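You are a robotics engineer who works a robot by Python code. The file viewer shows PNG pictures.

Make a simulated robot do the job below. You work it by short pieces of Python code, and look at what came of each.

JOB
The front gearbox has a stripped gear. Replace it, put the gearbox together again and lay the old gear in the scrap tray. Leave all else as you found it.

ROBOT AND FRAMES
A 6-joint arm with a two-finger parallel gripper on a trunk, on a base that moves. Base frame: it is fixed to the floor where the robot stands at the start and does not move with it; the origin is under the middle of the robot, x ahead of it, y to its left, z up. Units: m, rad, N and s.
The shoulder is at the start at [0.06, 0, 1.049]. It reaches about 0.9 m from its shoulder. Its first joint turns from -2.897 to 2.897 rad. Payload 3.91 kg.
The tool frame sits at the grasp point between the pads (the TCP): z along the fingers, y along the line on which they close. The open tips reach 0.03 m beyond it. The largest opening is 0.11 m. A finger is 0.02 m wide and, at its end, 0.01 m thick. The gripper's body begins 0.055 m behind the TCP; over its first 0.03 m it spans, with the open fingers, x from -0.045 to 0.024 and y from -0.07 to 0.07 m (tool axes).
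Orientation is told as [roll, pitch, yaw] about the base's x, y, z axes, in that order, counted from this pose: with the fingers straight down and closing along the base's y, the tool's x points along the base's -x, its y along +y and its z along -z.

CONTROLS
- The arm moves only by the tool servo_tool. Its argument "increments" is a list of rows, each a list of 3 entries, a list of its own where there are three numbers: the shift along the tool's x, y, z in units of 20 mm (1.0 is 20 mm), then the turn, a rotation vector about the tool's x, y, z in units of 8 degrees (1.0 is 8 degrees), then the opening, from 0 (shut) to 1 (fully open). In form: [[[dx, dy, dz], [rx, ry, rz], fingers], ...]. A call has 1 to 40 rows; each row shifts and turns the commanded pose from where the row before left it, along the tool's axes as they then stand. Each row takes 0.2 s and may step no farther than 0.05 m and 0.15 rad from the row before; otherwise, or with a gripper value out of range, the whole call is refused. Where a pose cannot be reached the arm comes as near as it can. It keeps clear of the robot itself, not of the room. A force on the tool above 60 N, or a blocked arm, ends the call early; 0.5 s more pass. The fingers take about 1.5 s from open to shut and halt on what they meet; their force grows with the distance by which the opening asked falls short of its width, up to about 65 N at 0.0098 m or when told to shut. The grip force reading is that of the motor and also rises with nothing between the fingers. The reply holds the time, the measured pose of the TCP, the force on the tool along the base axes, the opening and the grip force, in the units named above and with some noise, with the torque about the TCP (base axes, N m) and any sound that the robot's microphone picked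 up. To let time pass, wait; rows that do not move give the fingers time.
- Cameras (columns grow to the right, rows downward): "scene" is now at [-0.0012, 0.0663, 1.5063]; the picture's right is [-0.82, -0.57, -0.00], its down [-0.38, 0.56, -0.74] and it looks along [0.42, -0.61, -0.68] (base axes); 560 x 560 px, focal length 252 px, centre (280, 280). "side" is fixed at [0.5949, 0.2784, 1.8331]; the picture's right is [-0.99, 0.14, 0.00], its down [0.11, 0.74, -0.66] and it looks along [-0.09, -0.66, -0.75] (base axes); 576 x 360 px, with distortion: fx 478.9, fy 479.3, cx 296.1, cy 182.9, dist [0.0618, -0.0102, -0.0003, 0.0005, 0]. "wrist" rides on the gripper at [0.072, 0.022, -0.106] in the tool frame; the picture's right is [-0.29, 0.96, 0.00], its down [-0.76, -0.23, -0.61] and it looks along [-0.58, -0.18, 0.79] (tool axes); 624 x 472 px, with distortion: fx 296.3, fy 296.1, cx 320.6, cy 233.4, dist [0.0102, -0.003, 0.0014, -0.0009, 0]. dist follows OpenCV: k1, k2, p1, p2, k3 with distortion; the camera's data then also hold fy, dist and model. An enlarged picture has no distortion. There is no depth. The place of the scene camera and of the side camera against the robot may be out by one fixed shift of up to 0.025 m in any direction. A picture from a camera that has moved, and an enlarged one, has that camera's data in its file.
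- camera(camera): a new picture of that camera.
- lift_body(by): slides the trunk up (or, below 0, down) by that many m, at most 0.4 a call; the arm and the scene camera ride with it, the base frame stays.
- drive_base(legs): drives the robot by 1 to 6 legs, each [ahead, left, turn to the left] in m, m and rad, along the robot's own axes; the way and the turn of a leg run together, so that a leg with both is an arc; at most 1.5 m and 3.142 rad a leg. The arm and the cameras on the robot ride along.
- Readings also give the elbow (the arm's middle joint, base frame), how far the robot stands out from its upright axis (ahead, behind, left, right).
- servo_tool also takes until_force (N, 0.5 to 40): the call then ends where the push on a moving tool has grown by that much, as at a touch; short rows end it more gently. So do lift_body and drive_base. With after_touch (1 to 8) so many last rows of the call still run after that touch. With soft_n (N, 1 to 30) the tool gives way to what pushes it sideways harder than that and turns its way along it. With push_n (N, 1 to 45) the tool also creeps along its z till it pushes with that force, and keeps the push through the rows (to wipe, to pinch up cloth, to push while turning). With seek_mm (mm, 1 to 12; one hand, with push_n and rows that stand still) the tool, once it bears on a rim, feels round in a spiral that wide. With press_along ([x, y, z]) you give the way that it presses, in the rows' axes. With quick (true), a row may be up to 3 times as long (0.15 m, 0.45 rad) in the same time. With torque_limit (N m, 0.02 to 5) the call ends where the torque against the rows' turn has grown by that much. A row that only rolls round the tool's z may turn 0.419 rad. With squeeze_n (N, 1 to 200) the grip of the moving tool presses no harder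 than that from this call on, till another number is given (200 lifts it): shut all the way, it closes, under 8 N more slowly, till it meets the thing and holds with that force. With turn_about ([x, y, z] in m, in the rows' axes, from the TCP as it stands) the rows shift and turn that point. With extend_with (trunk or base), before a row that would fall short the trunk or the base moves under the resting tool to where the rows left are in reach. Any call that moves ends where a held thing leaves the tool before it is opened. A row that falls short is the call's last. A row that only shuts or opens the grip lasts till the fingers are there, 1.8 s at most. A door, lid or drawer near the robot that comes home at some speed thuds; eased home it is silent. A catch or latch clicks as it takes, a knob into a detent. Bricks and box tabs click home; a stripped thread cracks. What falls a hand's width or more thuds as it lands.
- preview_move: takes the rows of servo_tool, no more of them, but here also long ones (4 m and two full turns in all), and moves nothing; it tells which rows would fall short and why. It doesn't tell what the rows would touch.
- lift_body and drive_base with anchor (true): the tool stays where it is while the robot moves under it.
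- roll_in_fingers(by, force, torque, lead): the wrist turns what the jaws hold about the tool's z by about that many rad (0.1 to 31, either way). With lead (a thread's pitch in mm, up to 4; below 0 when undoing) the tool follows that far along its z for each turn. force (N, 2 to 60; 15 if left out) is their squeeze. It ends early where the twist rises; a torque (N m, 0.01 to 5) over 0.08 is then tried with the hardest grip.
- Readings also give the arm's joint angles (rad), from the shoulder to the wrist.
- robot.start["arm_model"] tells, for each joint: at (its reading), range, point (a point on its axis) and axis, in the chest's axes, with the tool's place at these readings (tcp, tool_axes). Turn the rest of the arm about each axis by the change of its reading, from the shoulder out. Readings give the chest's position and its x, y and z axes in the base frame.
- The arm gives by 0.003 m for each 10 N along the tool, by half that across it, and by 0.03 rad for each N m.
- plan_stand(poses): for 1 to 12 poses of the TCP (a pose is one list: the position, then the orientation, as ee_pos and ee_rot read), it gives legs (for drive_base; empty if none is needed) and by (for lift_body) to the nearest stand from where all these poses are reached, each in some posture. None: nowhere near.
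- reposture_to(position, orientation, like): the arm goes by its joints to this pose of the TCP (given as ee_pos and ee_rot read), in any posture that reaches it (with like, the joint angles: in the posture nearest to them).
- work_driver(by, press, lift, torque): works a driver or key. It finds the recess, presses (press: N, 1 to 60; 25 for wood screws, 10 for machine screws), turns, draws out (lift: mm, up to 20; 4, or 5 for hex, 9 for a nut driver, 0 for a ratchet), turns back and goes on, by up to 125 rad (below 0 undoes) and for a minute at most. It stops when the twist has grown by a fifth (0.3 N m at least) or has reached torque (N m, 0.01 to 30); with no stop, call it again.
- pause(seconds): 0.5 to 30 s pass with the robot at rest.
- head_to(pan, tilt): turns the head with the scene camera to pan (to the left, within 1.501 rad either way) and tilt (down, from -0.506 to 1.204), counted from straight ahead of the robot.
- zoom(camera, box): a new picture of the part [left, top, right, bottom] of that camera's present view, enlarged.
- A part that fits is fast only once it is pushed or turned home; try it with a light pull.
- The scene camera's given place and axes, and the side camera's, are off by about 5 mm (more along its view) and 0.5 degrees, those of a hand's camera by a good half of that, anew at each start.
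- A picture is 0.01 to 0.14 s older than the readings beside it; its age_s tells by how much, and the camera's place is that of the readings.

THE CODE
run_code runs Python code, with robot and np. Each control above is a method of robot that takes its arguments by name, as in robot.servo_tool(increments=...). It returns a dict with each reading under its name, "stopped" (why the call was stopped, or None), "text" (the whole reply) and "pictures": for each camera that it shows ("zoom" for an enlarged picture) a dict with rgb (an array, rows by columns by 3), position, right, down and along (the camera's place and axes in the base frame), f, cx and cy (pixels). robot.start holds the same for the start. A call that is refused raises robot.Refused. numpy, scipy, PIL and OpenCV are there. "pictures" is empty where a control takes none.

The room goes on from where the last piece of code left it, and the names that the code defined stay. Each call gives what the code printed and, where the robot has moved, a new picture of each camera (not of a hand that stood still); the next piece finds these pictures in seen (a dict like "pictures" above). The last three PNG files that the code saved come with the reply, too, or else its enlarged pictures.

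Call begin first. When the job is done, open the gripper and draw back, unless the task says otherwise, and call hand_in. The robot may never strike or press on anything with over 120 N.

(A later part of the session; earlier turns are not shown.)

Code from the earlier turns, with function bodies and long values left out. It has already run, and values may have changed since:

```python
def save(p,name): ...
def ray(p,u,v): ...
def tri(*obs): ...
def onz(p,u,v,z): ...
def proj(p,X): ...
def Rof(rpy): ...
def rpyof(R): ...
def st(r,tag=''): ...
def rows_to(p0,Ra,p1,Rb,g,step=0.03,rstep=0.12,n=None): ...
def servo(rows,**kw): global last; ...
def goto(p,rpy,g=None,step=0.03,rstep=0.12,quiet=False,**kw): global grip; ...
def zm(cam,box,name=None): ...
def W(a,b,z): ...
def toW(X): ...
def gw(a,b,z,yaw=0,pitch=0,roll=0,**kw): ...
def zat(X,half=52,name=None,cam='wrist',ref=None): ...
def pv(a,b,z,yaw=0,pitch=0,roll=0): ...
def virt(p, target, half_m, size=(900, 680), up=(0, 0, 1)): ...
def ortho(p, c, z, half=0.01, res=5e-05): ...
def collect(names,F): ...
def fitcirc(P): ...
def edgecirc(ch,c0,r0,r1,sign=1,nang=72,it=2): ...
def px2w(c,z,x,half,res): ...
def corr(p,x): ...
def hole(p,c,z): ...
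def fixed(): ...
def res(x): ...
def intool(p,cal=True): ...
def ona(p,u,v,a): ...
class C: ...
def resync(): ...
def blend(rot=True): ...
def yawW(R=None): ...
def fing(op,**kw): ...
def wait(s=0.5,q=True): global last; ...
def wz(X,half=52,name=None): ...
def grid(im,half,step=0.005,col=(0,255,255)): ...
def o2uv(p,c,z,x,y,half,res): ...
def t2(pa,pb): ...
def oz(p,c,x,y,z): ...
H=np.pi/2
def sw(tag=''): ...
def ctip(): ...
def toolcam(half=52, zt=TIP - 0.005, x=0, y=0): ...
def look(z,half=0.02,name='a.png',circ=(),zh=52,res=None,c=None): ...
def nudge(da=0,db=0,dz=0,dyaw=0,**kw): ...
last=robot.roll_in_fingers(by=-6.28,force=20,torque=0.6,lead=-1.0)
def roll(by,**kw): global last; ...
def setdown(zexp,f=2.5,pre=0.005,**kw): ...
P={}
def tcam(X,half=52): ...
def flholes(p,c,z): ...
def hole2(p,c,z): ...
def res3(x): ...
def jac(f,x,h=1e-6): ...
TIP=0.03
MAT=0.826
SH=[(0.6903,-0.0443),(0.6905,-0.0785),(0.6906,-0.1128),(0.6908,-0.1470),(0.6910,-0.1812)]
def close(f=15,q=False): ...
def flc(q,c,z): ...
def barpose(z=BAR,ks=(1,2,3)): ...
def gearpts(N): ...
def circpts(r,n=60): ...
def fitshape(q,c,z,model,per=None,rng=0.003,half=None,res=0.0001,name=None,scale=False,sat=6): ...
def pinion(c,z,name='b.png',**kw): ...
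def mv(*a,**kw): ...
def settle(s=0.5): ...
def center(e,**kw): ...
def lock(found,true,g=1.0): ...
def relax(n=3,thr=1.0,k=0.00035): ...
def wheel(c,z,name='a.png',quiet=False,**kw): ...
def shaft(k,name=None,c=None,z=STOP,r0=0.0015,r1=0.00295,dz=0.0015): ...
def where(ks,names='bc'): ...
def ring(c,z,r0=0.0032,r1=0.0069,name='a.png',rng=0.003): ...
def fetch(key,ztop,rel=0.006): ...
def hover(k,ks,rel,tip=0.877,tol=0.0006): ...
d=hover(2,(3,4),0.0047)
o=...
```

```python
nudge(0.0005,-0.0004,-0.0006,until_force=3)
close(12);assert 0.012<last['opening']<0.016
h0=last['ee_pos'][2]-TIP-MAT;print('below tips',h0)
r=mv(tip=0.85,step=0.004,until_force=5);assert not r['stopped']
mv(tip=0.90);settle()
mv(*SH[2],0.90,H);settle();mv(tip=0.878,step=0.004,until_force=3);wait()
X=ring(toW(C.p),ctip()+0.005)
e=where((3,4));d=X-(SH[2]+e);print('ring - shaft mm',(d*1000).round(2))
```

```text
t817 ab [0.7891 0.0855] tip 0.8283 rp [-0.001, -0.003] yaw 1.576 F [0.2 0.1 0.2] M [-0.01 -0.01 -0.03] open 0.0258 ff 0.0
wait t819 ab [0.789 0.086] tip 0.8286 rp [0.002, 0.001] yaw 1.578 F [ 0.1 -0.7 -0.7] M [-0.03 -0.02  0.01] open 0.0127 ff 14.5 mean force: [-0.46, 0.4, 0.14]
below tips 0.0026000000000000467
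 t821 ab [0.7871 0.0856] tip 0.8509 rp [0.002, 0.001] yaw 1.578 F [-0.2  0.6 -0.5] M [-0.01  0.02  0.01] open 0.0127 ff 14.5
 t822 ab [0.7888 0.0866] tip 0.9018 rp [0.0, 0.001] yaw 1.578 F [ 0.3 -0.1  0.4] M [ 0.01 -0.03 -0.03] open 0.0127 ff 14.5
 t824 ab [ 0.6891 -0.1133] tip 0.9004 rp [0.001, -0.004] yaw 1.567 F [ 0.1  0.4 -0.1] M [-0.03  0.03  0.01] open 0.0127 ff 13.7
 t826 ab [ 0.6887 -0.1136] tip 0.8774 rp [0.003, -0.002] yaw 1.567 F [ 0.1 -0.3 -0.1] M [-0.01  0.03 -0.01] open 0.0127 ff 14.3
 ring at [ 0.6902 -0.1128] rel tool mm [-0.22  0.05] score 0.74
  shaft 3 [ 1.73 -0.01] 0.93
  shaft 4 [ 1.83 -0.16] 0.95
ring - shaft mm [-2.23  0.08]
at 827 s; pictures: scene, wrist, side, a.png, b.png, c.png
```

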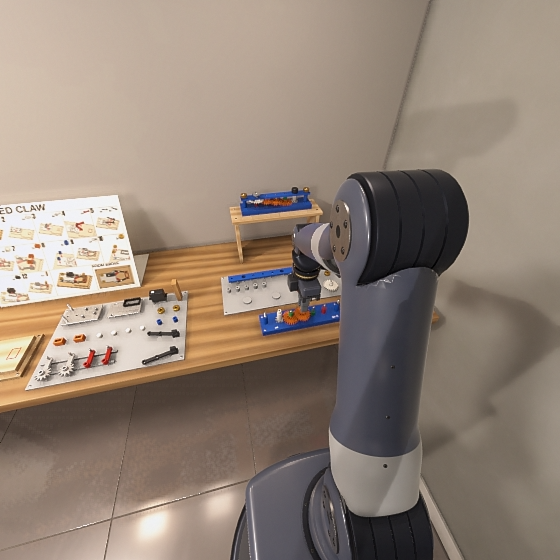

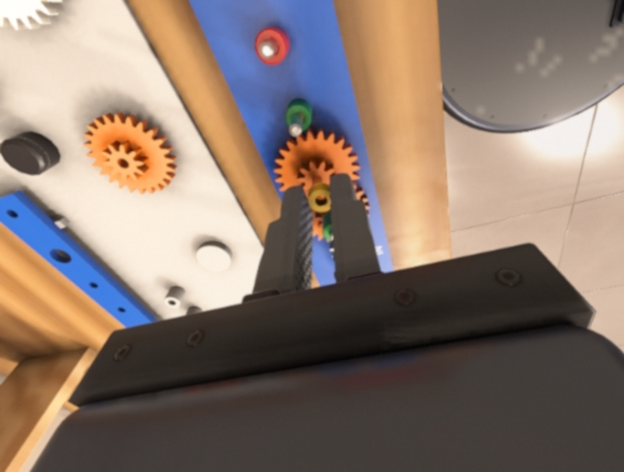

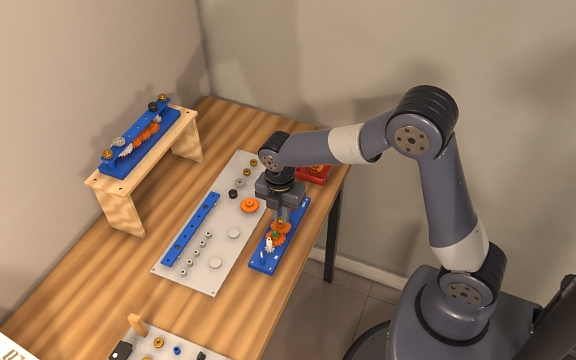

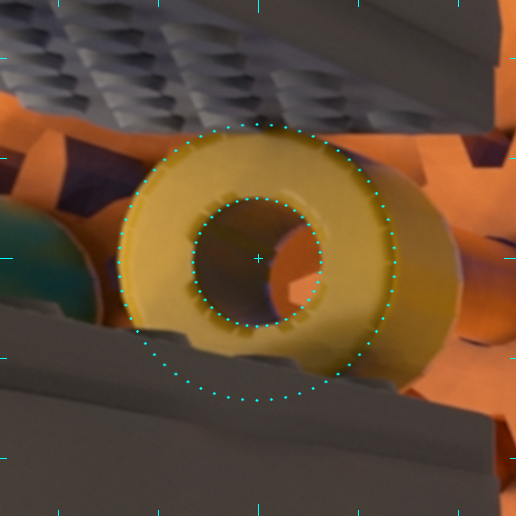

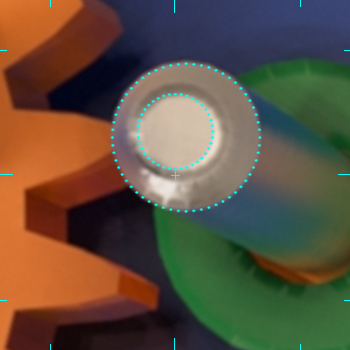

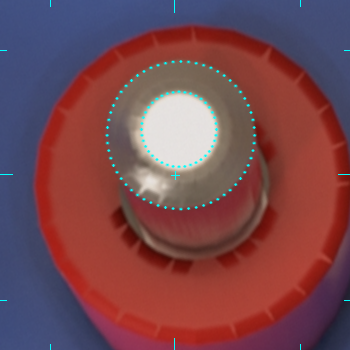

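```python
for i in range(4):
    nudge(-0.75*d[0],-0.75*d[1]);wait()
    X=ring(toW(C.p),ctip()+0.005)
    e=where((3,4));d=X-(SH[2]+e);print('ring - shaft mm',(d*1000).round(2))
    if np.linalg.norm(d)<0.0006: break
assert np.linalg.norm(d)<0.001
r=mv(tip=0.868,step=0.001,until_force=3);assert not r['stopped']
relax()
r=mv(tip=0.858,step=0.001,until_force=3.5);wait(0.5,False)
X=ring(toW(C.p),ctip()+0.005)
```

```text
t827 ab [ 0.6902 -0.112 ] tip 0.8772 rp [0.003, -0.002] yaw 1.567 F [ 0.8 -0.5 -0.5] M [0.   0.   0.02] open 0.0127 ff 14.5
 ring at [ 0.6918 -0.1128] rel tool mm [-0.26  0.07] score 0.76
  shaft 3 [ 1.85 -0.03] 0.94
  shaft 4 [ 1.97 -0.3 ] 0.95
ring - shaft mm [-0.72  0.11]
 t828 ab [ 0.6911 -0.1132] tip 0.8783 rp [0.003, -0.002] yaw 1.567 F [ 0.9 -0.6  0.6] M [ 0.01 -0.02  0.  ] open 0.0127 ff 13.9
 ring at [ 0.6924 -0.1129] rel tool mm [-0.24  0.06] score 0.75
  shaft 3 [ 1.69 -0.55] 0.93
  shaft 4 [ 1.77 -0.71] 0.95
ring - shaft mm [0.02 0.49]
 t831 ab [ 0.6904 -0.1136] tip 0.8735 rp [0.003, -0.002] yaw 1.567 F [-0.5 -0.7  0.2] M [-0.01  0.01  0.  ] open 0.0127 ff 14.6 stopped in row 7: touch
Traceback (most recent call last):
  File "code78", line 8, in <module>
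    r=mv(tip=0.868,step=0.001,until_force=3);assert not r['stopped']
                                                    ^^^^^^^^^^^^^^^^
AssertionError
at 831 s; pictures: scene, wrist, side, a.png, b.png, c.png
```

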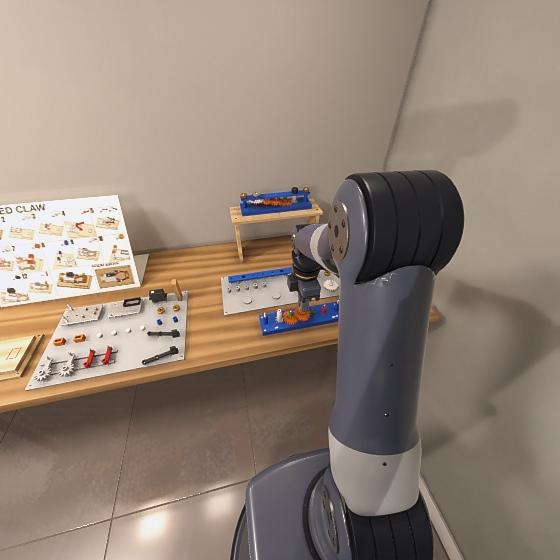

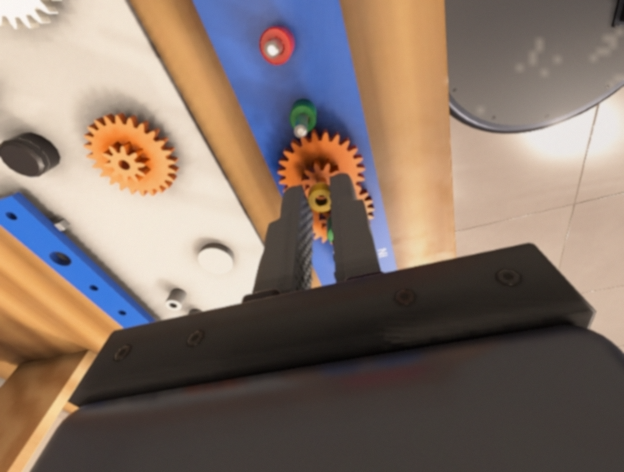

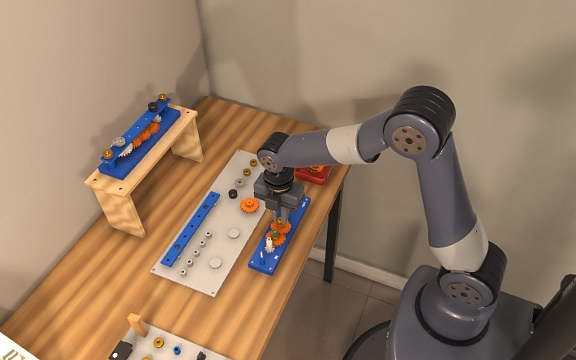

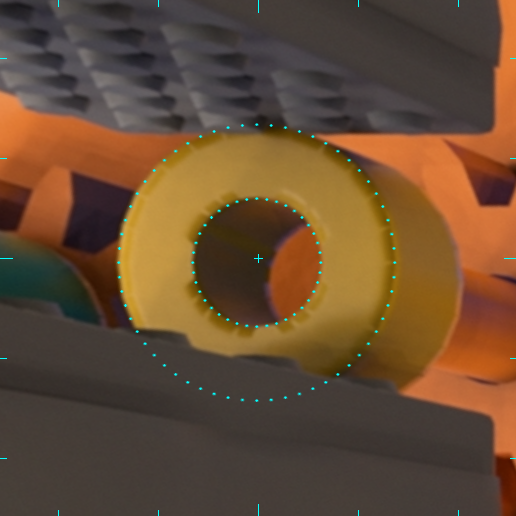

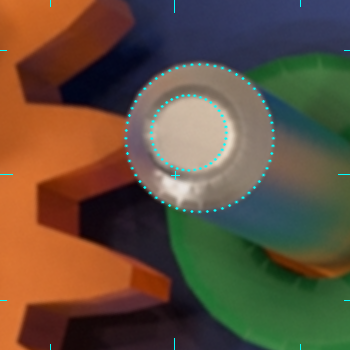

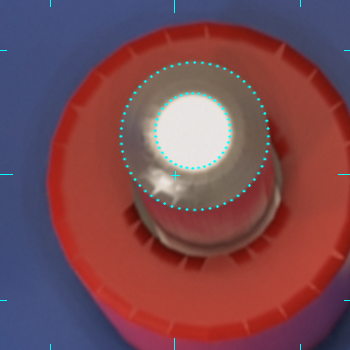

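```python
wait(0.6,False)
X=ring(toW(C.p),ctip()+0.005)
e=where((3,4));d=X-(SH[2]+e);print('ring - shaft mm',(d*1000).round(2))
```

```text
wait t831 ab [ 0.6901 -0.1134] tip 0.8734 rp [0.001, -0.002] yaw 1.567 F [-0.4 -1.3  0.5] M [-0.04  0.01  0.  ] open 0.0127 ff 14.1 mean force: [-0.6, -0.03, 0.9]
 ring at [ 0.69   -0.1135] rel tool mm [-0.39  0.11] score 0.74
  shaft 3 [-1.17 -1.06] 0.94
  shaft 4 [-1.2  -0.94] 0.95
ring - shaft mm [0.55 0.27]
at 831 s; pictures: scene, wrist, side, a.png, b.png, c.png
```

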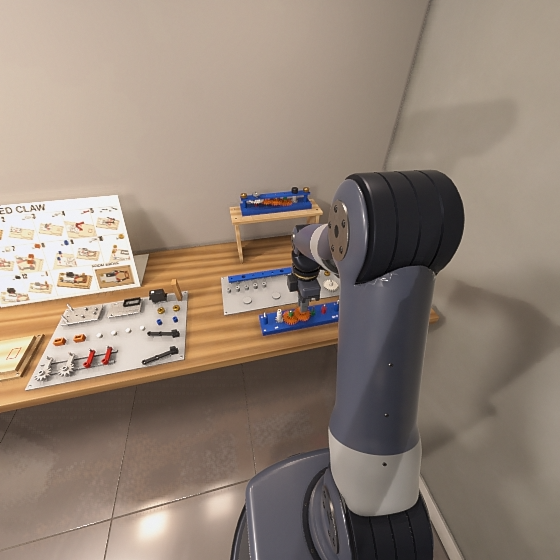

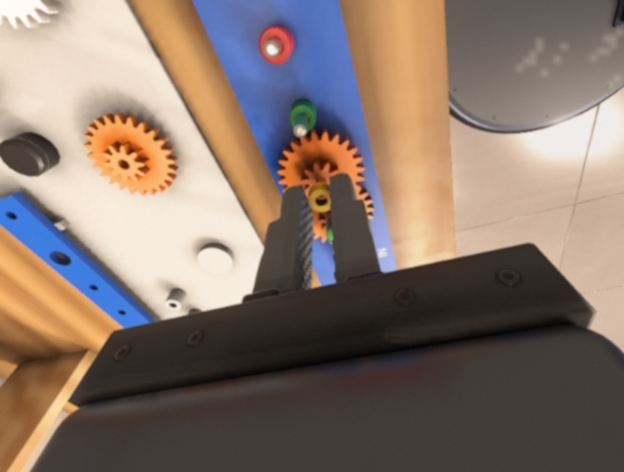

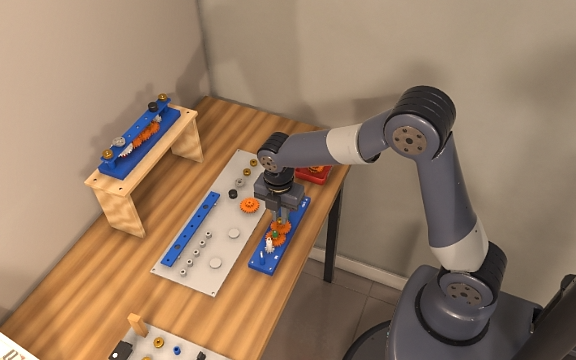

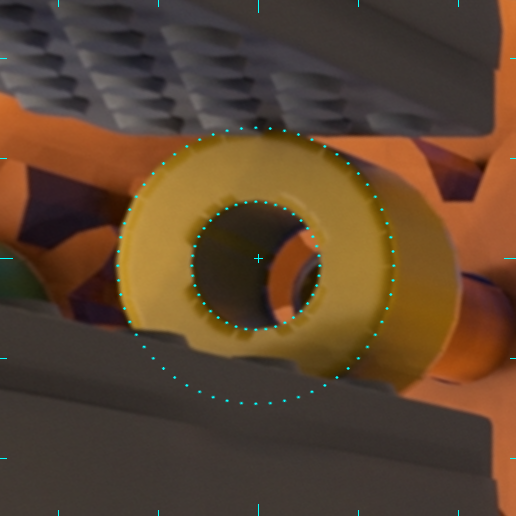

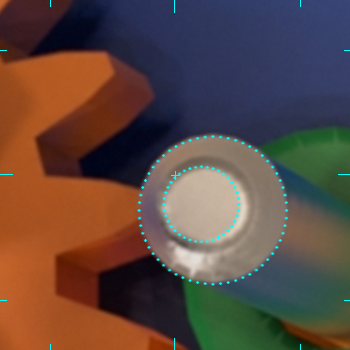

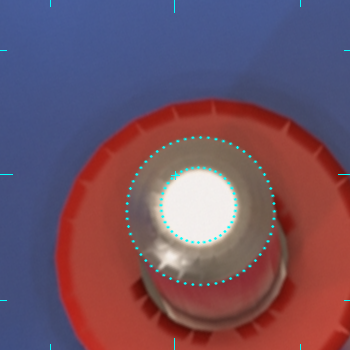

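```python
nudge(-0.0005,-0.0003)
r=mv(tip=0.868,step=0.001,until_force=4)
if not r['stopped']:
    relax()
    r=mv(tip=0.858,step=0.001,until_force=3.5)
wait(0.5,False)
X=ring(toW(C.p),ctip()+0.005)
```

```text
t832 ab [ 0.6904 -0.1147] tip 0.8745 rp [-0.005, 0.002] yaw 1.568 F [ 0.1 -0.4  1.1] M [-0.03 -0.02 -0.02] open 0.0127 ff 14.5
 t834 ab [ 0.6909 -0.1144] tip 0.8686 rp [-0.003, 0.002] yaw 1.568 F [-1.4 -0.8  1. ] M [-0.05  0.06 -0.01] open 0.0127 ff 14.2
 relax F [-0.   0.3 -0.1]
 t839 ab [ 0.689  -0.1123] tip 0.8617 rp [-0.005, 0.002] yaw 1.568 F [ 0.9 -1.8  0.1] M [-0.04 -0.05 -0.01] open 0.0127 ff 14.4 stopped in row 10: touch
wait t840 ab [ 0.689  -0.1122] tip 0.8617 rp [-0.007, 0.002] yaw 1.570 F [ 0.9 -1.3  0.3] M [-0.01 -0.05  0.  ] open 0.0127 ff 14.6 mean force: [0.43, -1.52, -0.14]
 ring at [ 0.6888 -0.1124] rel tool mm [-0.17 -0.02] score 0.65
at 840 s; pictures: scene, wrist, side, a.png
```

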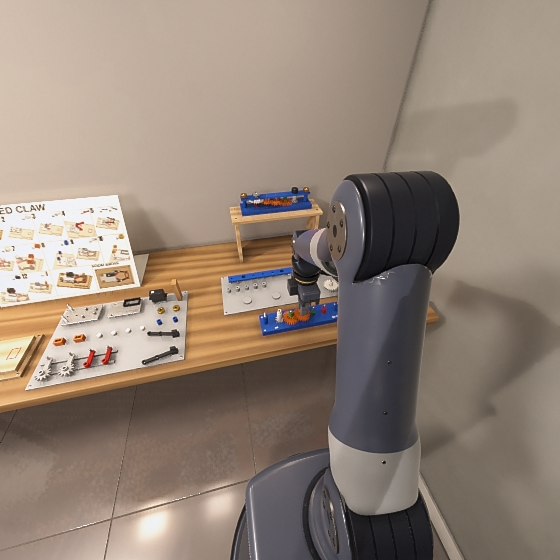

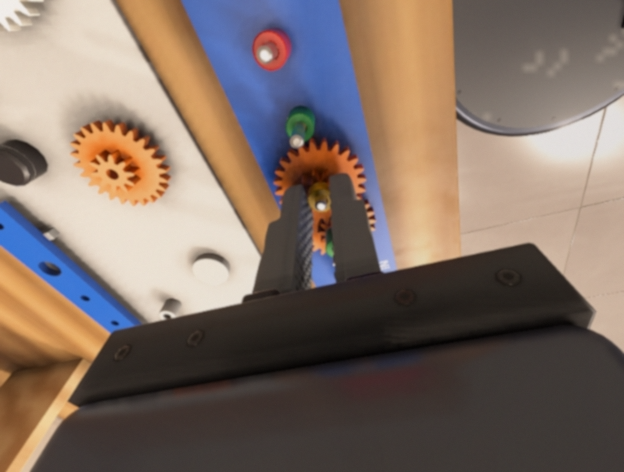

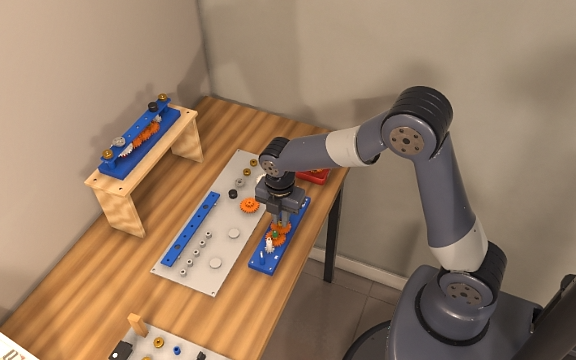

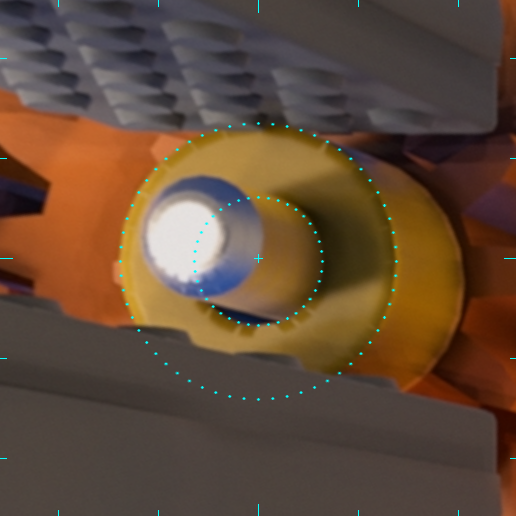

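```python
fing(0.028)
mv(tip=0.878,step=0.005);mv(op=0.062,hold=3);wait()
o=wheel(SH[2],0.8515,name=None);ph=pinion(o[0],o[0][2]+0.008,name=None)
mv(tip=0.90);mv(0.6908,-0.147,0.895);settle();wait()
STUD=0.8856
def stud(c,name=None): return shaft(0,name,c=c,z=STUD,r0=0.002,r1=0.003,dz=0.001)
e=where((3,4));X,s=stud((0.6912,-0.2225),'b.png');print(X,s,X-e)
SOUT=X-e
o=fetch('g3',0.8395);pinion(o[0],o[0][2]+0.008,name=None)
```

```text
fing t840 ab [ 0.689  -0.1122] tip 0.8615 rp [-0.005, 0.003] yaw 1.568 F [ 0.3  0.3 -0.3] M [-0.    0.02 -0.02] open 0.0279 ff 0.1 mean force: [0.25, -0.23, 0.16]
 t842 ab [ 0.6897 -0.1146] tip 0.8792 rp [0.002, 0.001] yaw 1.570 F [-0.4  0.  -0.2] M [ 0.02 -0.01 -0.02] open 0.0279 ff 0.0
 t843 ab [ 0.6906 -0.1128] tip 0.8789 rp [0.004, 0.003] yaw 1.570 F [-0.2  0.6 -0.2] M [-0.02 -0.01  0.03] open 0.0618 ff 0.0 mean force: [-0.31, -0.02, 0.0]
 wheel at [ 0.6891 -0.1132  0.8515] rel tool mm [  0.14  -0.85 -26.54] phase 7.6 score 0.88
 pinion at [ 0.689  -0.1132] rel tool mm [ 0.02 -0.82] phase 18.2 score 0.55 scale 0.0000
 t844 ab [ 0.6903 -0.1126] tip 0.9008 rp [0.004, 0.003] yaw 1.570 F [ 0.5 -0.2  0. ] M [0.01 0.02 0.  ] open 0.0618 ff 0.0
 t845 ab [ 0.693  -0.1489] tip 0.8944 rp [0.004, 0.001] yaw 1.570 F [-0.4 -1.2  0. ] M [0.02 0.01 0.  ] open 0.0618 ff 0.0
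  shaft 3 [-0.5   0.34] 0.82
  shaft 4 [-0.38  0.17] 0.88
[ 0.6907 -0.2223] 0.91 [ 0.6911 -0.2226]
 t848 ab [ 0.7996 -0.1532] tip 0.8987 rp [-0.003, -0.005] yaw 1.569 F [ 0.3  0.2 -0.4] M [-0.02 -0.04 -0.01] open 0.0618 ff 0.1
 t849 ab [ 0.8018 -0.1522] tip 0.8512 rp [-0.003, -0.005] yaw 1.569 F [-0.8  0.2 -0.2] M [-0.02 -0.01  0.03] open 0.0618 ff 0.0
 wheel at [ 0.7981 -0.1528  0.8386] rel tool mm [ -2.25  -0.05 -11.79] phase 8.6 score 0.84
 t851 ab [ 0.7975 -0.1541] tip 0.8347 rp [0.002, -0.005] yaw 1.585 F [-0.3  0.3 -0.2] M [0.03 0.02 0.  ] open 0.0618 ff 0.1
 wheel at [ 0.7991 -0.1511  0.838 ] rel tool mm [1.01 1.68 4.5 ] phase 8.8 score 0.86
wait t854 ab [ 0.7976 -0.1542] tip 0.8346 rp [0.007, -0.004] yaw 1.592 F [0.4 0.3 1.3] M [ 0.03 -0.04  0.03] open 0.0507 ff 13.5 mean force: [0.87, 0.02, 0.94]
 t855 ab [ 0.7972 -0.154 ] tip 0.8501 rp [0.007, -0.004] yaw 1.592 F [ 0.6  0.6 -0.4] M [-0.02  0.03  0.02] open 0.0507 ff 14.0
 t856 ab [ 0.7964 -0.1532] tip 0.9020 rp [0.007, -0.004] yaw 1.590 F [ 0.1  0.4 -0.2] M [ 0.01 -0.01  0.  ] open 0.0507 ff 13.6
 wheel at [ 0.7976 -0.151   0.9048] rel tool mm [-0.17  1.85  4.47] phase 8.8 score 0.83
 pinion at [ 0.7976 -0.1509] rel tool mm [-0.22  1.96] phase 19.3 score 0.68 scale 0.0000
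at 857 s; pictures: scene, wrist, side, c.png, b.png, a.png
```

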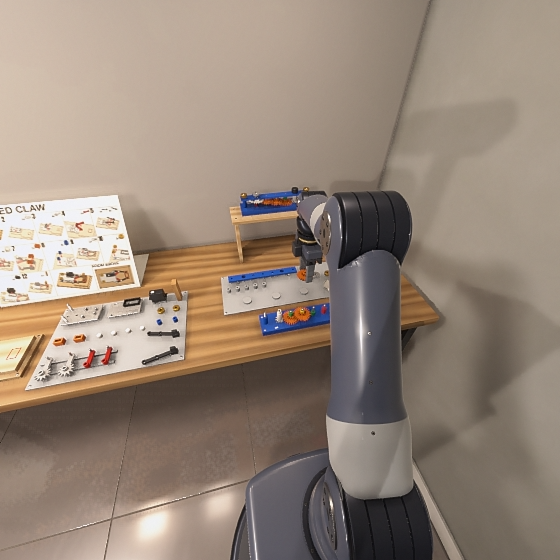

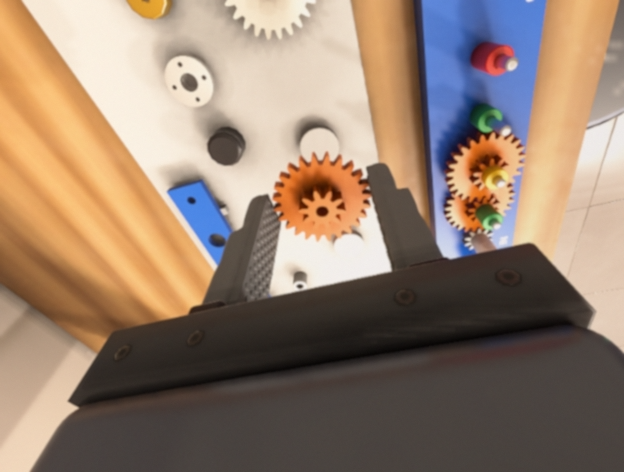

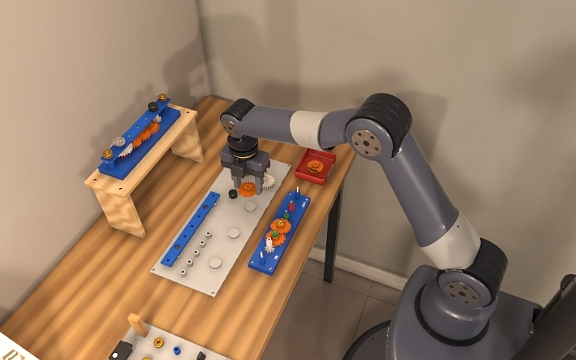

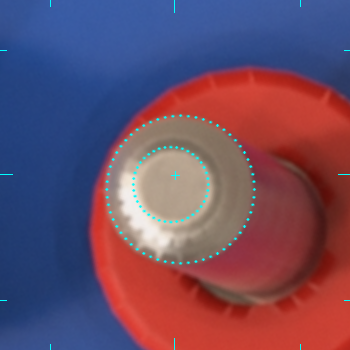

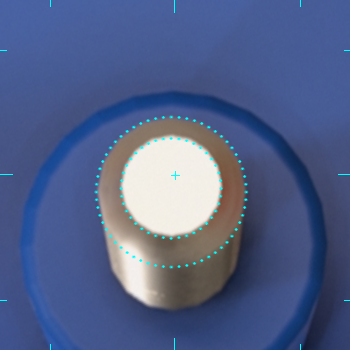

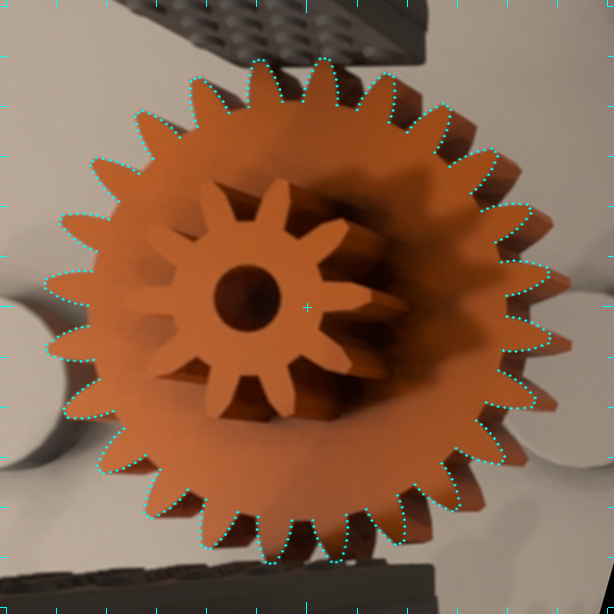

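```python
def where2(k):
    E=[]
    if k<4:
        X,s=shaft(4,'b.png');E.append(X-SH[4]);print('  shaft 4',(E[-1]*1000).round(2),s)
    X,s=stud(SOUT,'c.png');E.append(X-SOUT);print('  stud',(E[-1]*1000).round(2),s)
    return np.mean(E,0)
def hover2(k,rel,off,tip=0.877,tol=0.0006,yaw=H):
    mv(SH[k][0]-off[0],SH[k][1]-off[1],0.90,yaw);settle();mv(tip=tip,step=0.004,until_force=3);wait()
    for i in range(5):
        o=wheel(toW(C.p),ctip()+rel);e=where2(k);d=o[0][:2]-(SH[k]+e);print('gear - shaft mm',(d*1000).round(2))
        if np.linalg.norm(d)<tol: break
        nudge(-0.7*d[0],-0.7*d[1]);wait()
    return d
d=hover2(3,0.0045,(-0.0002,0.00185))
if np.linalg.norm(d)<0.001:
    r=mv(tip=0.866,step=0.001,until_force=4);wait(0.5,False)
    if not r['stopped']:
        relax()
        r=mv(tip=0.849,step=0.001,until_force=4);wait(0.5,False)
o=wheel(toW(C.p),ctip()+0.0045)
```

```text
t858 ab [ 0.6903 -0.1485] tip 0.9031 rp [-0.005, -0.001] yaw 1.577 F [0.5 0.3 1.5] M [-0.02  0.02  0.01] open 0.0507 ff 14.1
 t860 ab [ 0.6909 -0.1503] tip 0.8784 rp [-0.001, -0.003] yaw 1.567 F [ 0.2  0.7 -0.4] M [ 0.02 -0.01  0.02] open 0.0507 ff 14.3
 wheel at [ 0.6909 -0.1472  0.8816] rel tool mm [-0.09  1.78  4.62] phase 7.6 score 0.74
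  shaft 4 [0.15 0.1 ] 0.89
  stud [0.16 0.32] 0.9
gear - shaft mm [-0.05 -0.45]
 t863 ab [ 0.691  -0.1499] tip 0.8674 rp [-0.001, -0.003] yaw 1.567 F [-1.2 -0.6 -0.4] M [0.02 0.   0.  ] open 0.0507 ff 14.1
wait t863 ab [ 0.6909 -0.1498] tip 0.8675 rp [-0.001, -0.003] yaw 1.567 F [-0.  -0.1 -0.1] M [-0.03  0.01 -0.02] open 0.0507 ff 14.0 mean force: [0.11, 0.03, -0.18]
 relax F [-0.2 -0.4 -0.4]
 t868 ab [ 0.6905 -0.1506] tip 0.8536 rp [0.0, -0.003] yaw 1.567 F [-1.2 -0.6  2.1] M [-0.02  0.06  0.  ] open 0.0507 ff 14.2 stopped in row 18: touch
wait t869 ab [ 0.6905 -0.1506] tip 0.8536 rp [0.0, -0.003] yaw 1.567 F [-1.5 -1.2  3. ] M [0.01 0.05 0.  ] open 0.0507 ff 14.0 mean force: [-1.12, 0.11, 1.81]
 wheel at [ 0.6903 -0.149   0.8585] rel tool mm [-0.17  1.66  4.94] phase 7.5 score 0.88
at 869 s; pictures: scene, wrist, side, b.png, c.png, a.png
```

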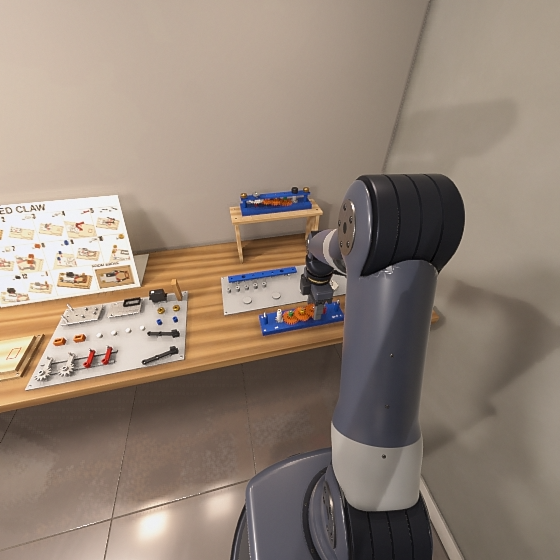

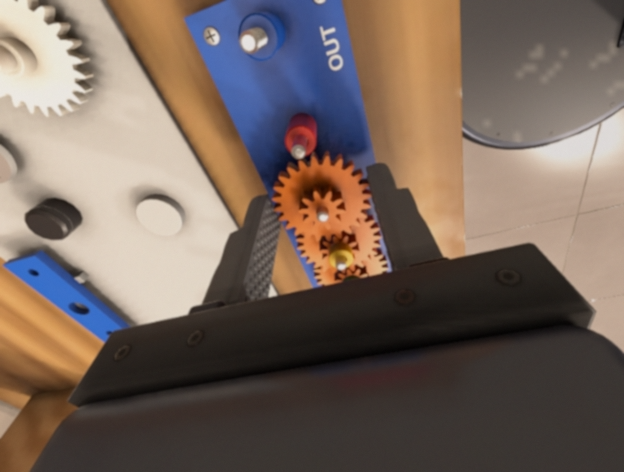

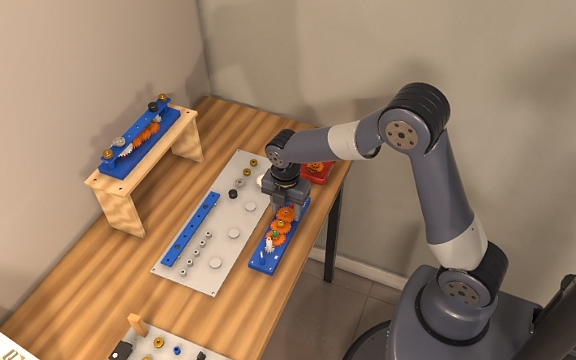

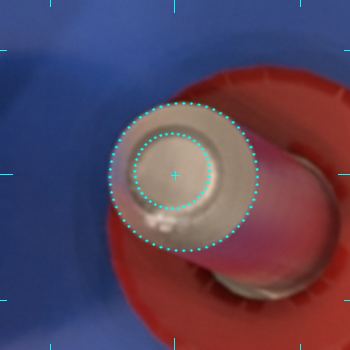

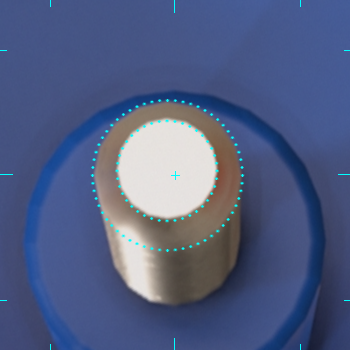

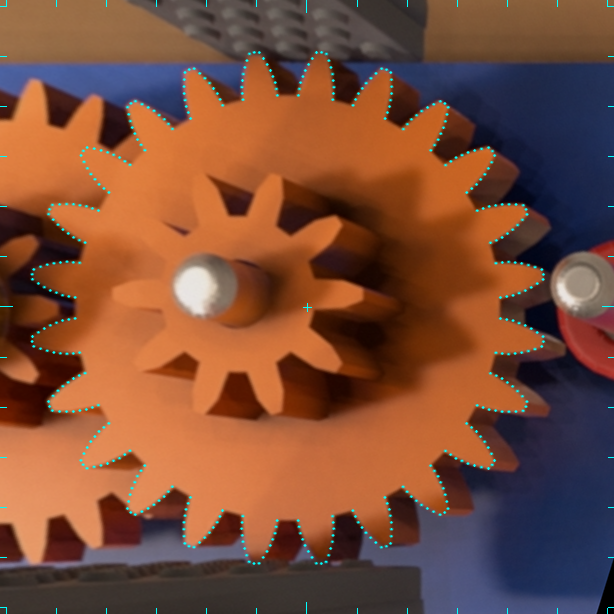

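```python
fing(0.06)
mv(tip=0.878,step=0.005);wait()
o=wheel(SH[3],0.8587,name=None);ph=pinion(o[0],o[0][2]+0.008,name='b.png')
mv(tip=0.90);settle()
o=fetch('white',0.8392,rel=0.0065)
off=(o[0][:2]-toW(C.p)[:2]);rel=o[0][2]-ctip();yw=yawW()-np.radians(o[1]-7.6);print(off,rel,yw)
```

```text
fing t870 ab [ 0.6906 -0.1509] tip 0.8536 rp [0.0, -0.003] yaw 1.567 F [-0.8  0.3  0.9] M [ 0.01 -0.   -0.01] open 0.0592 ff 0.0 mean force: [-0.23, 0.17, 0.61]
 t871 ab [ 0.6909 -0.1503] tip 0.8778 rp [0.0, -0.003] yaw 1.567 F [-0.  -0.1 -0.9] M [ 0.01 -0.01  0.03] open 0.0592 ff 0.1
 wheel at [ 0.691  -0.1488  0.8601] rel tool mm [  0.46   1.79 -17.9 ] phase 7.4 score 0.92
 pinion at [ 0.6909 -0.1488] rel tool mm [0.44 1.83] phase 17.9 score 0.65 scale 0.0000
 t872 ab [ 0.6911 -0.151 ] tip 0.9007 rp [0.0, -0.003] yaw 1.567 F [ 0.4 -0.2 -0.1] M [0.02 0.03 0.01] open 0.0592 ff 0.0
 t874 ab [ 0.8001 -0.2411] tip 0.8975 rp [0.003, 0.004] yaw 1.578 F [-0.3  0.1  0.3] M [-0.01  0.01 -0.03] open 0.0625 ff 0.0
  off from command [ 2.2827  4.1665 -1.7   ]
 t876 ab [ 0.7985 -0.242 ] tip 0.8503 rp [0.0, 0.004] yaw 1.579 F [-0.2  0.9  0.5] M [-0.05  0.01  0.  ] open 0.0625 ff 0.2
 wheel at [ 0.7973 -0.2474  0.8391] rel tool mm [ -1.47  -3.98 -11.06] phase 8.2 score 0.93
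 t878 ab [ 0.7966 -0.2486] tip 0.8334 rp [0.001, -0.001] yaw 1.587 F [ 0.6 -0.8 -0.8] M [-0.01 -0.03 -0.01] open 0.0625 ff 0.0
 wheel at [ 0.7993 -0.2459  0.8392] rel tool mm [1.95 1.51 6.55] phase 8.2 score 0.88
wait t881 ab [ 0.7971 -0.2488] tip 0.8331 rp [0.002, 0.0] yaw 1.587 F [ 0.2 -1.1  3.1] M [-0.01 -0.03  0.02] open 0.0505 ff 15.4 mean force: [0.15, -0.71, 2.15]
 t882 ab [ 0.7954 -0.2479] tip 0.8502 rp [0.002, -0.001] yaw 1.587 F [ 0.5 -0.7  0.4] M [-0.03 -0.02 -0.03] open 0.0505 ff 15.3
 t883 ab [ 0.7953 -0.2488] tip 0.8994 rp [0.002, -0.001] yaw 1.587 F [-0.8  0.6  0. ] M [-0.04  0.01  0.01] open 0.0505 ff 15.8
 wheel at [ 0.7968 -0.2463  0.9056] rel tool mm [-0.13  1.4   5.82] phase 8.4 score 0.68
[-0.0001  0.0014] 0.005823026217416594 1.5705269287018104
at 883 s; pictures: scene, wrist, side, b.png, a.png
```

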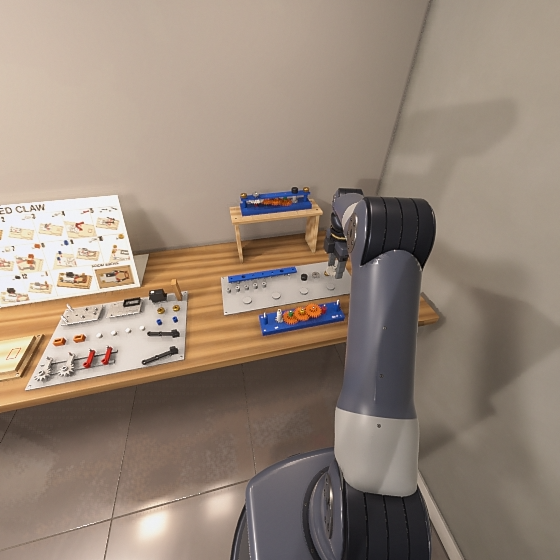

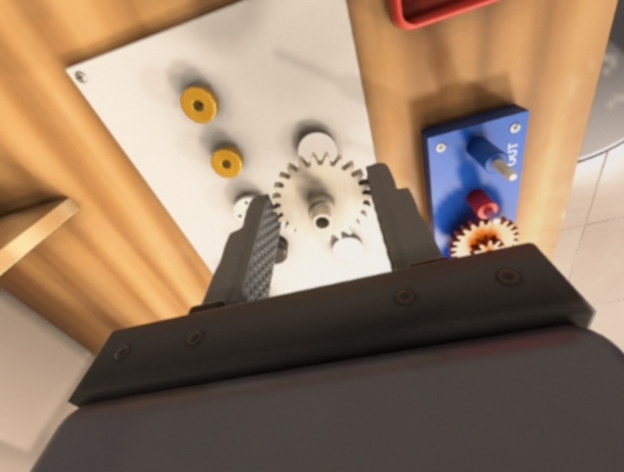

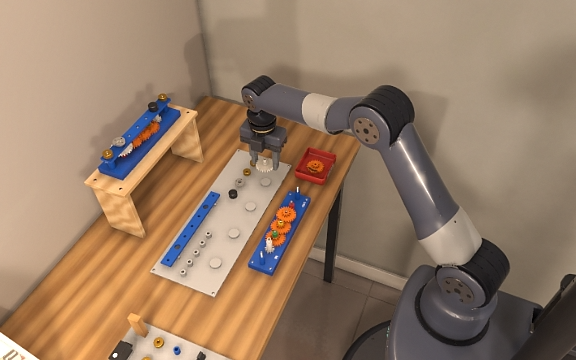

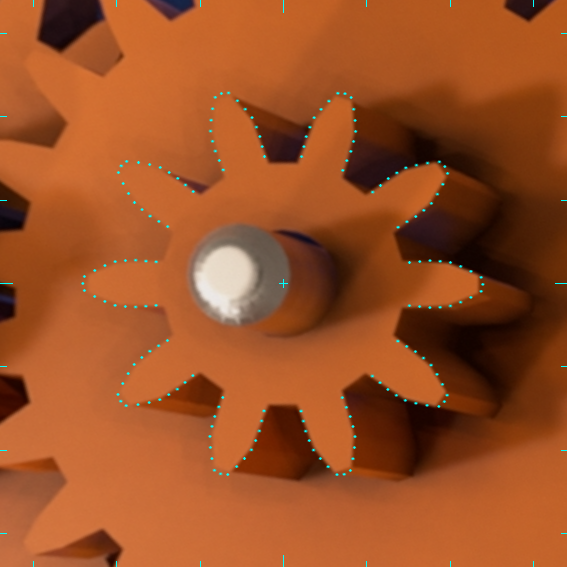

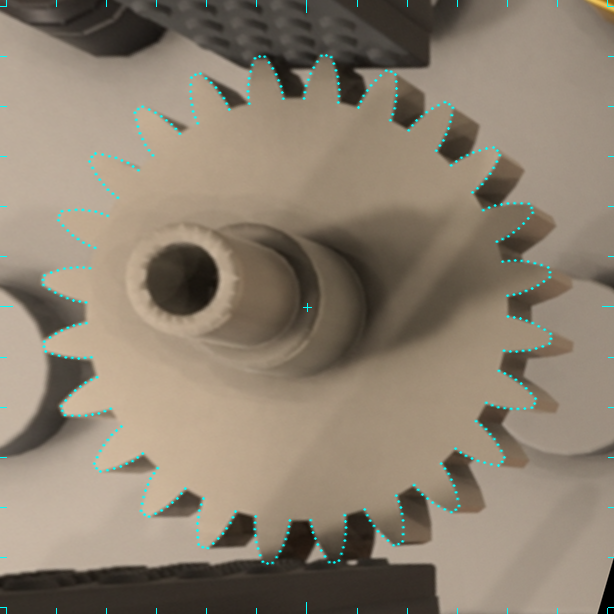

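```python
d=hover2(4,rel,off,tip=0.876)
if np.linalg.norm(d)<0.001:
    r=mv(tip=0.855,step=0.001,until_force=4);wait(0.5,False)
o=wheel(toW(C.p),ctip()+rel)
e=where2(4);print(((o[0][:2]-(SH[4]+e))*1000).round(2))
```

```text
t885 ab [ 0.6907 -0.1817] tip 0.9000 rp [-0.005, 0.002] yaw 1.570 F [ 0.  -0.2 -0.5] M [0.02 0.01 0.02] open 0.0505 ff 15.4
 t887 ab [ 0.6898 -0.1822] tip 0.8779 rp [-0.005, 0.002] yaw 1.570 F [-0.5  0.6  0.3] M [ 0.02 -0.03  0.02] open 0.0505 ff 15.1
 wheel at [ 0.6909 -0.1812  0.8821] rel tool mm [-0.14  1.24  6.09] phase 7.6 score 0.93
  stud [ 0.7  -0.96] 0.77
gear - shaft mm [-0.76  0.92]
 t888 ab [ 0.6899 -0.1839] tip 0.8766 rp [-0.005, 0.002] yaw 1.570 F [-0.9  0.7  0.1] M [-0.03  0.03  0.  ] open 0.0505 ff 14.7
 wheel at [ 0.6915 -0.1819  0.8822] rel tool mm [-0.15  1.2   6.15] phase 7.6 score 0.91
  stud [ 0.48 -0.47] 0.68
gear - shaft mm [-0.01 -0.25]
 t894 ab [ 0.6907 -0.1833] tip 0.8608 rp [-0.005, 0.002] yaw 1.570 F [ 1.  -0.7  0. ] M [-0.02  0.03 -0.01] open 0.0505 ff 15.2 stopped in row 20: touch
wait t894 ab [ 0.6911 -0.1831] tip 0.8605 rp [-0.005, 0.002] yaw 1.570 F [-0.7 -1.1  0.1] M [ 0.    0.   -0.03] open 0.0505 ff 14.9 mean force: [0.19, -0.71, -0.15]
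 wheel at [ 0.6906 -0.1821  0.867 ] rel tool mm [-0.05  1.12  6.22] phase 7.6 score 0.94
  stud [-0.   -0.52] 0.83
[-0.35 -0.42]
at 894 s; pictures: scene, wrist, side, a.png, c.png
```

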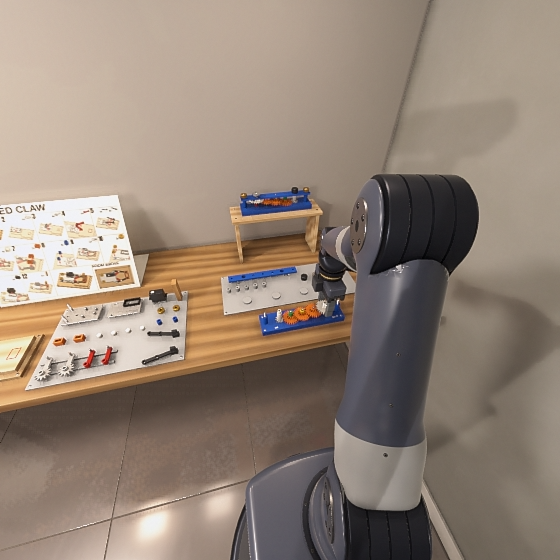

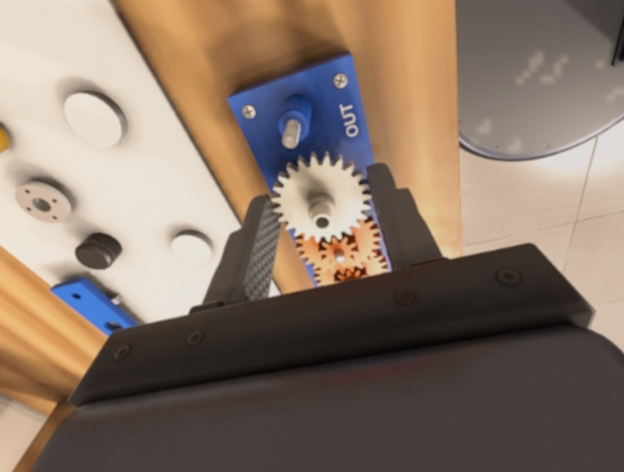

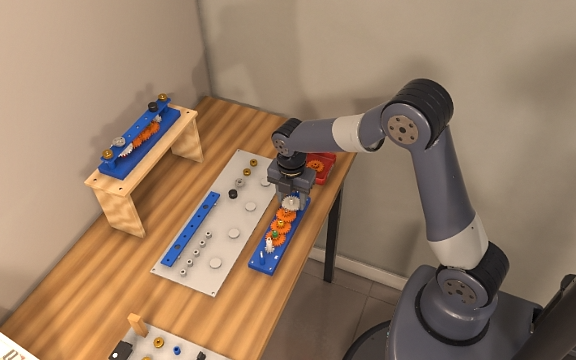

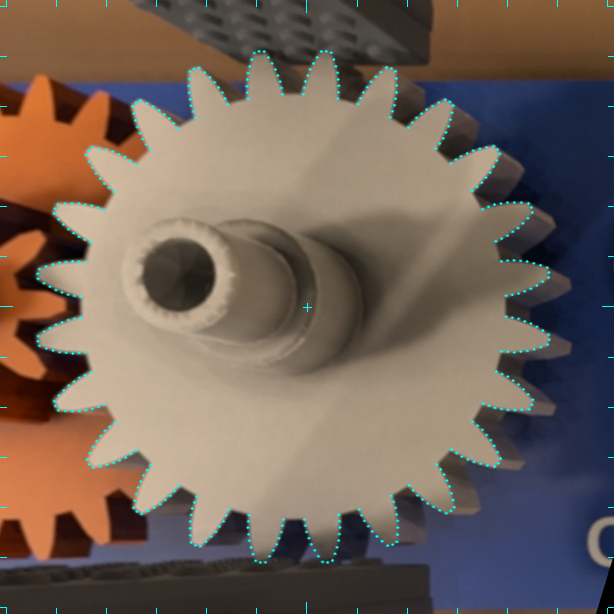

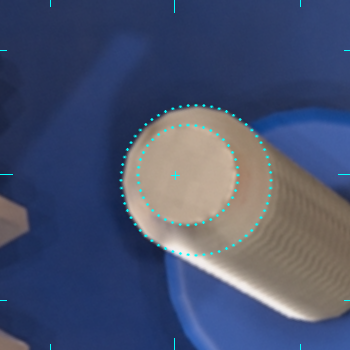

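```python
fing(0.062)
mv(tip=0.875,step=0.005);wait()
o4=wheel(SH[4],0.8655,name='a.png');o3=wheel(SH[3],0.8587,name=None);print('step',o4[0][2]-o3[0][2])
mv(tip=0.895,op=0.09);mv(0.6906,-0.08,0.895);settle();wait()
o3=wheel(SH[3],0.8587,name=None);o2=wheel(SH[2],0.8515,name=None);o1=wheel(SH[1],0.8447,name=None)
q=tcam((0.69,-0.10,0.86),110);save(grid(ortho(q,(0.69,-0.10),0.853,0.07,0.00015),0.07,0.01),'b.png')
mv(0.6906,-0.005,0.895);settle();wait()
X1,s=shaft(1);X,s=stud((0.690,-0.003),'c.png');SIN=X-(X1-SH[1]);print(SIN,SOUT,s)
```

```text
fing t895 ab [ 0.6911 -0.183 ] tip 0.8597 rp [-0.003, 0.002] yaw 1.570 F [-1.1 -0.2 -1.4] M [ 0.02 -0.01  0.  ] open 0.0624 ff 0.1 mean force: [-0.13, 0.05, 0.14]
 t896 ab [ 0.6907 -0.1838] tip 0.8729 rp [0.006, 0.002] yaw 1.570 F [ 0.  -0.2  0.3] M [-0.01 -0.01 -0.01] open 0.0624 ff 0.0
 wheel at [ 0.6908 -0.1819  0.8681] rel tool mm [ 0.08  1.38 -6.9 ] phase 7.6 score 0.98
 wheel at [ 0.6909 -0.148   0.8611] rel tool mm [  0.2   35.24 -13.87] phase 7.7 score 0.66
step 0.006963099029202224
 t897 ab [ 0.6906 -0.1825] tip 0.8923 rp [0.006, 0.002] yaw 1.570 F [-0.3 -0.1 -0.2] M [-0.   -0.01  0.01] open 0.0906 ff 0.1
 t898 ab [ 0.6915 -0.0788] tip 0.8954 rp [0.006, 0.002] yaw 1.570 F [0.2 0.  0.4] M [ 0.02  0.02 -0.03] open 0.0906 ff 0.0
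 wheel at [ 0.6911 -0.1482  0.86  ] rel tool mm [  0.06 -68.72 -35.12] phase 7.6 score 0.64
 wheel at [ 0.6908 -0.1142  0.853 ] rel tool mm [ -0.27 -34.71 -42.12] phase 7.6 score 0.69
 wheel at [ 0.6905 -0.0808  0.8469] rel tool mm [ -0.5   -1.31 -48.26] phase 7.6 score 0.7
 t901 ab [ 0.6906 -0.0035] tip 0.8938 rp [0.006, 0.002] yaw 1.570 F [ 1.1 -0.1 -0.1] M [-0.02  0.01 -0.02] open 0.0906 ff 0.0
[ 0.6899 -0.0024] [ 0.6911 -0.2226] 0.68
at 902 s; pictures: scene, wrist, side, a.png, b.png, c.png
```

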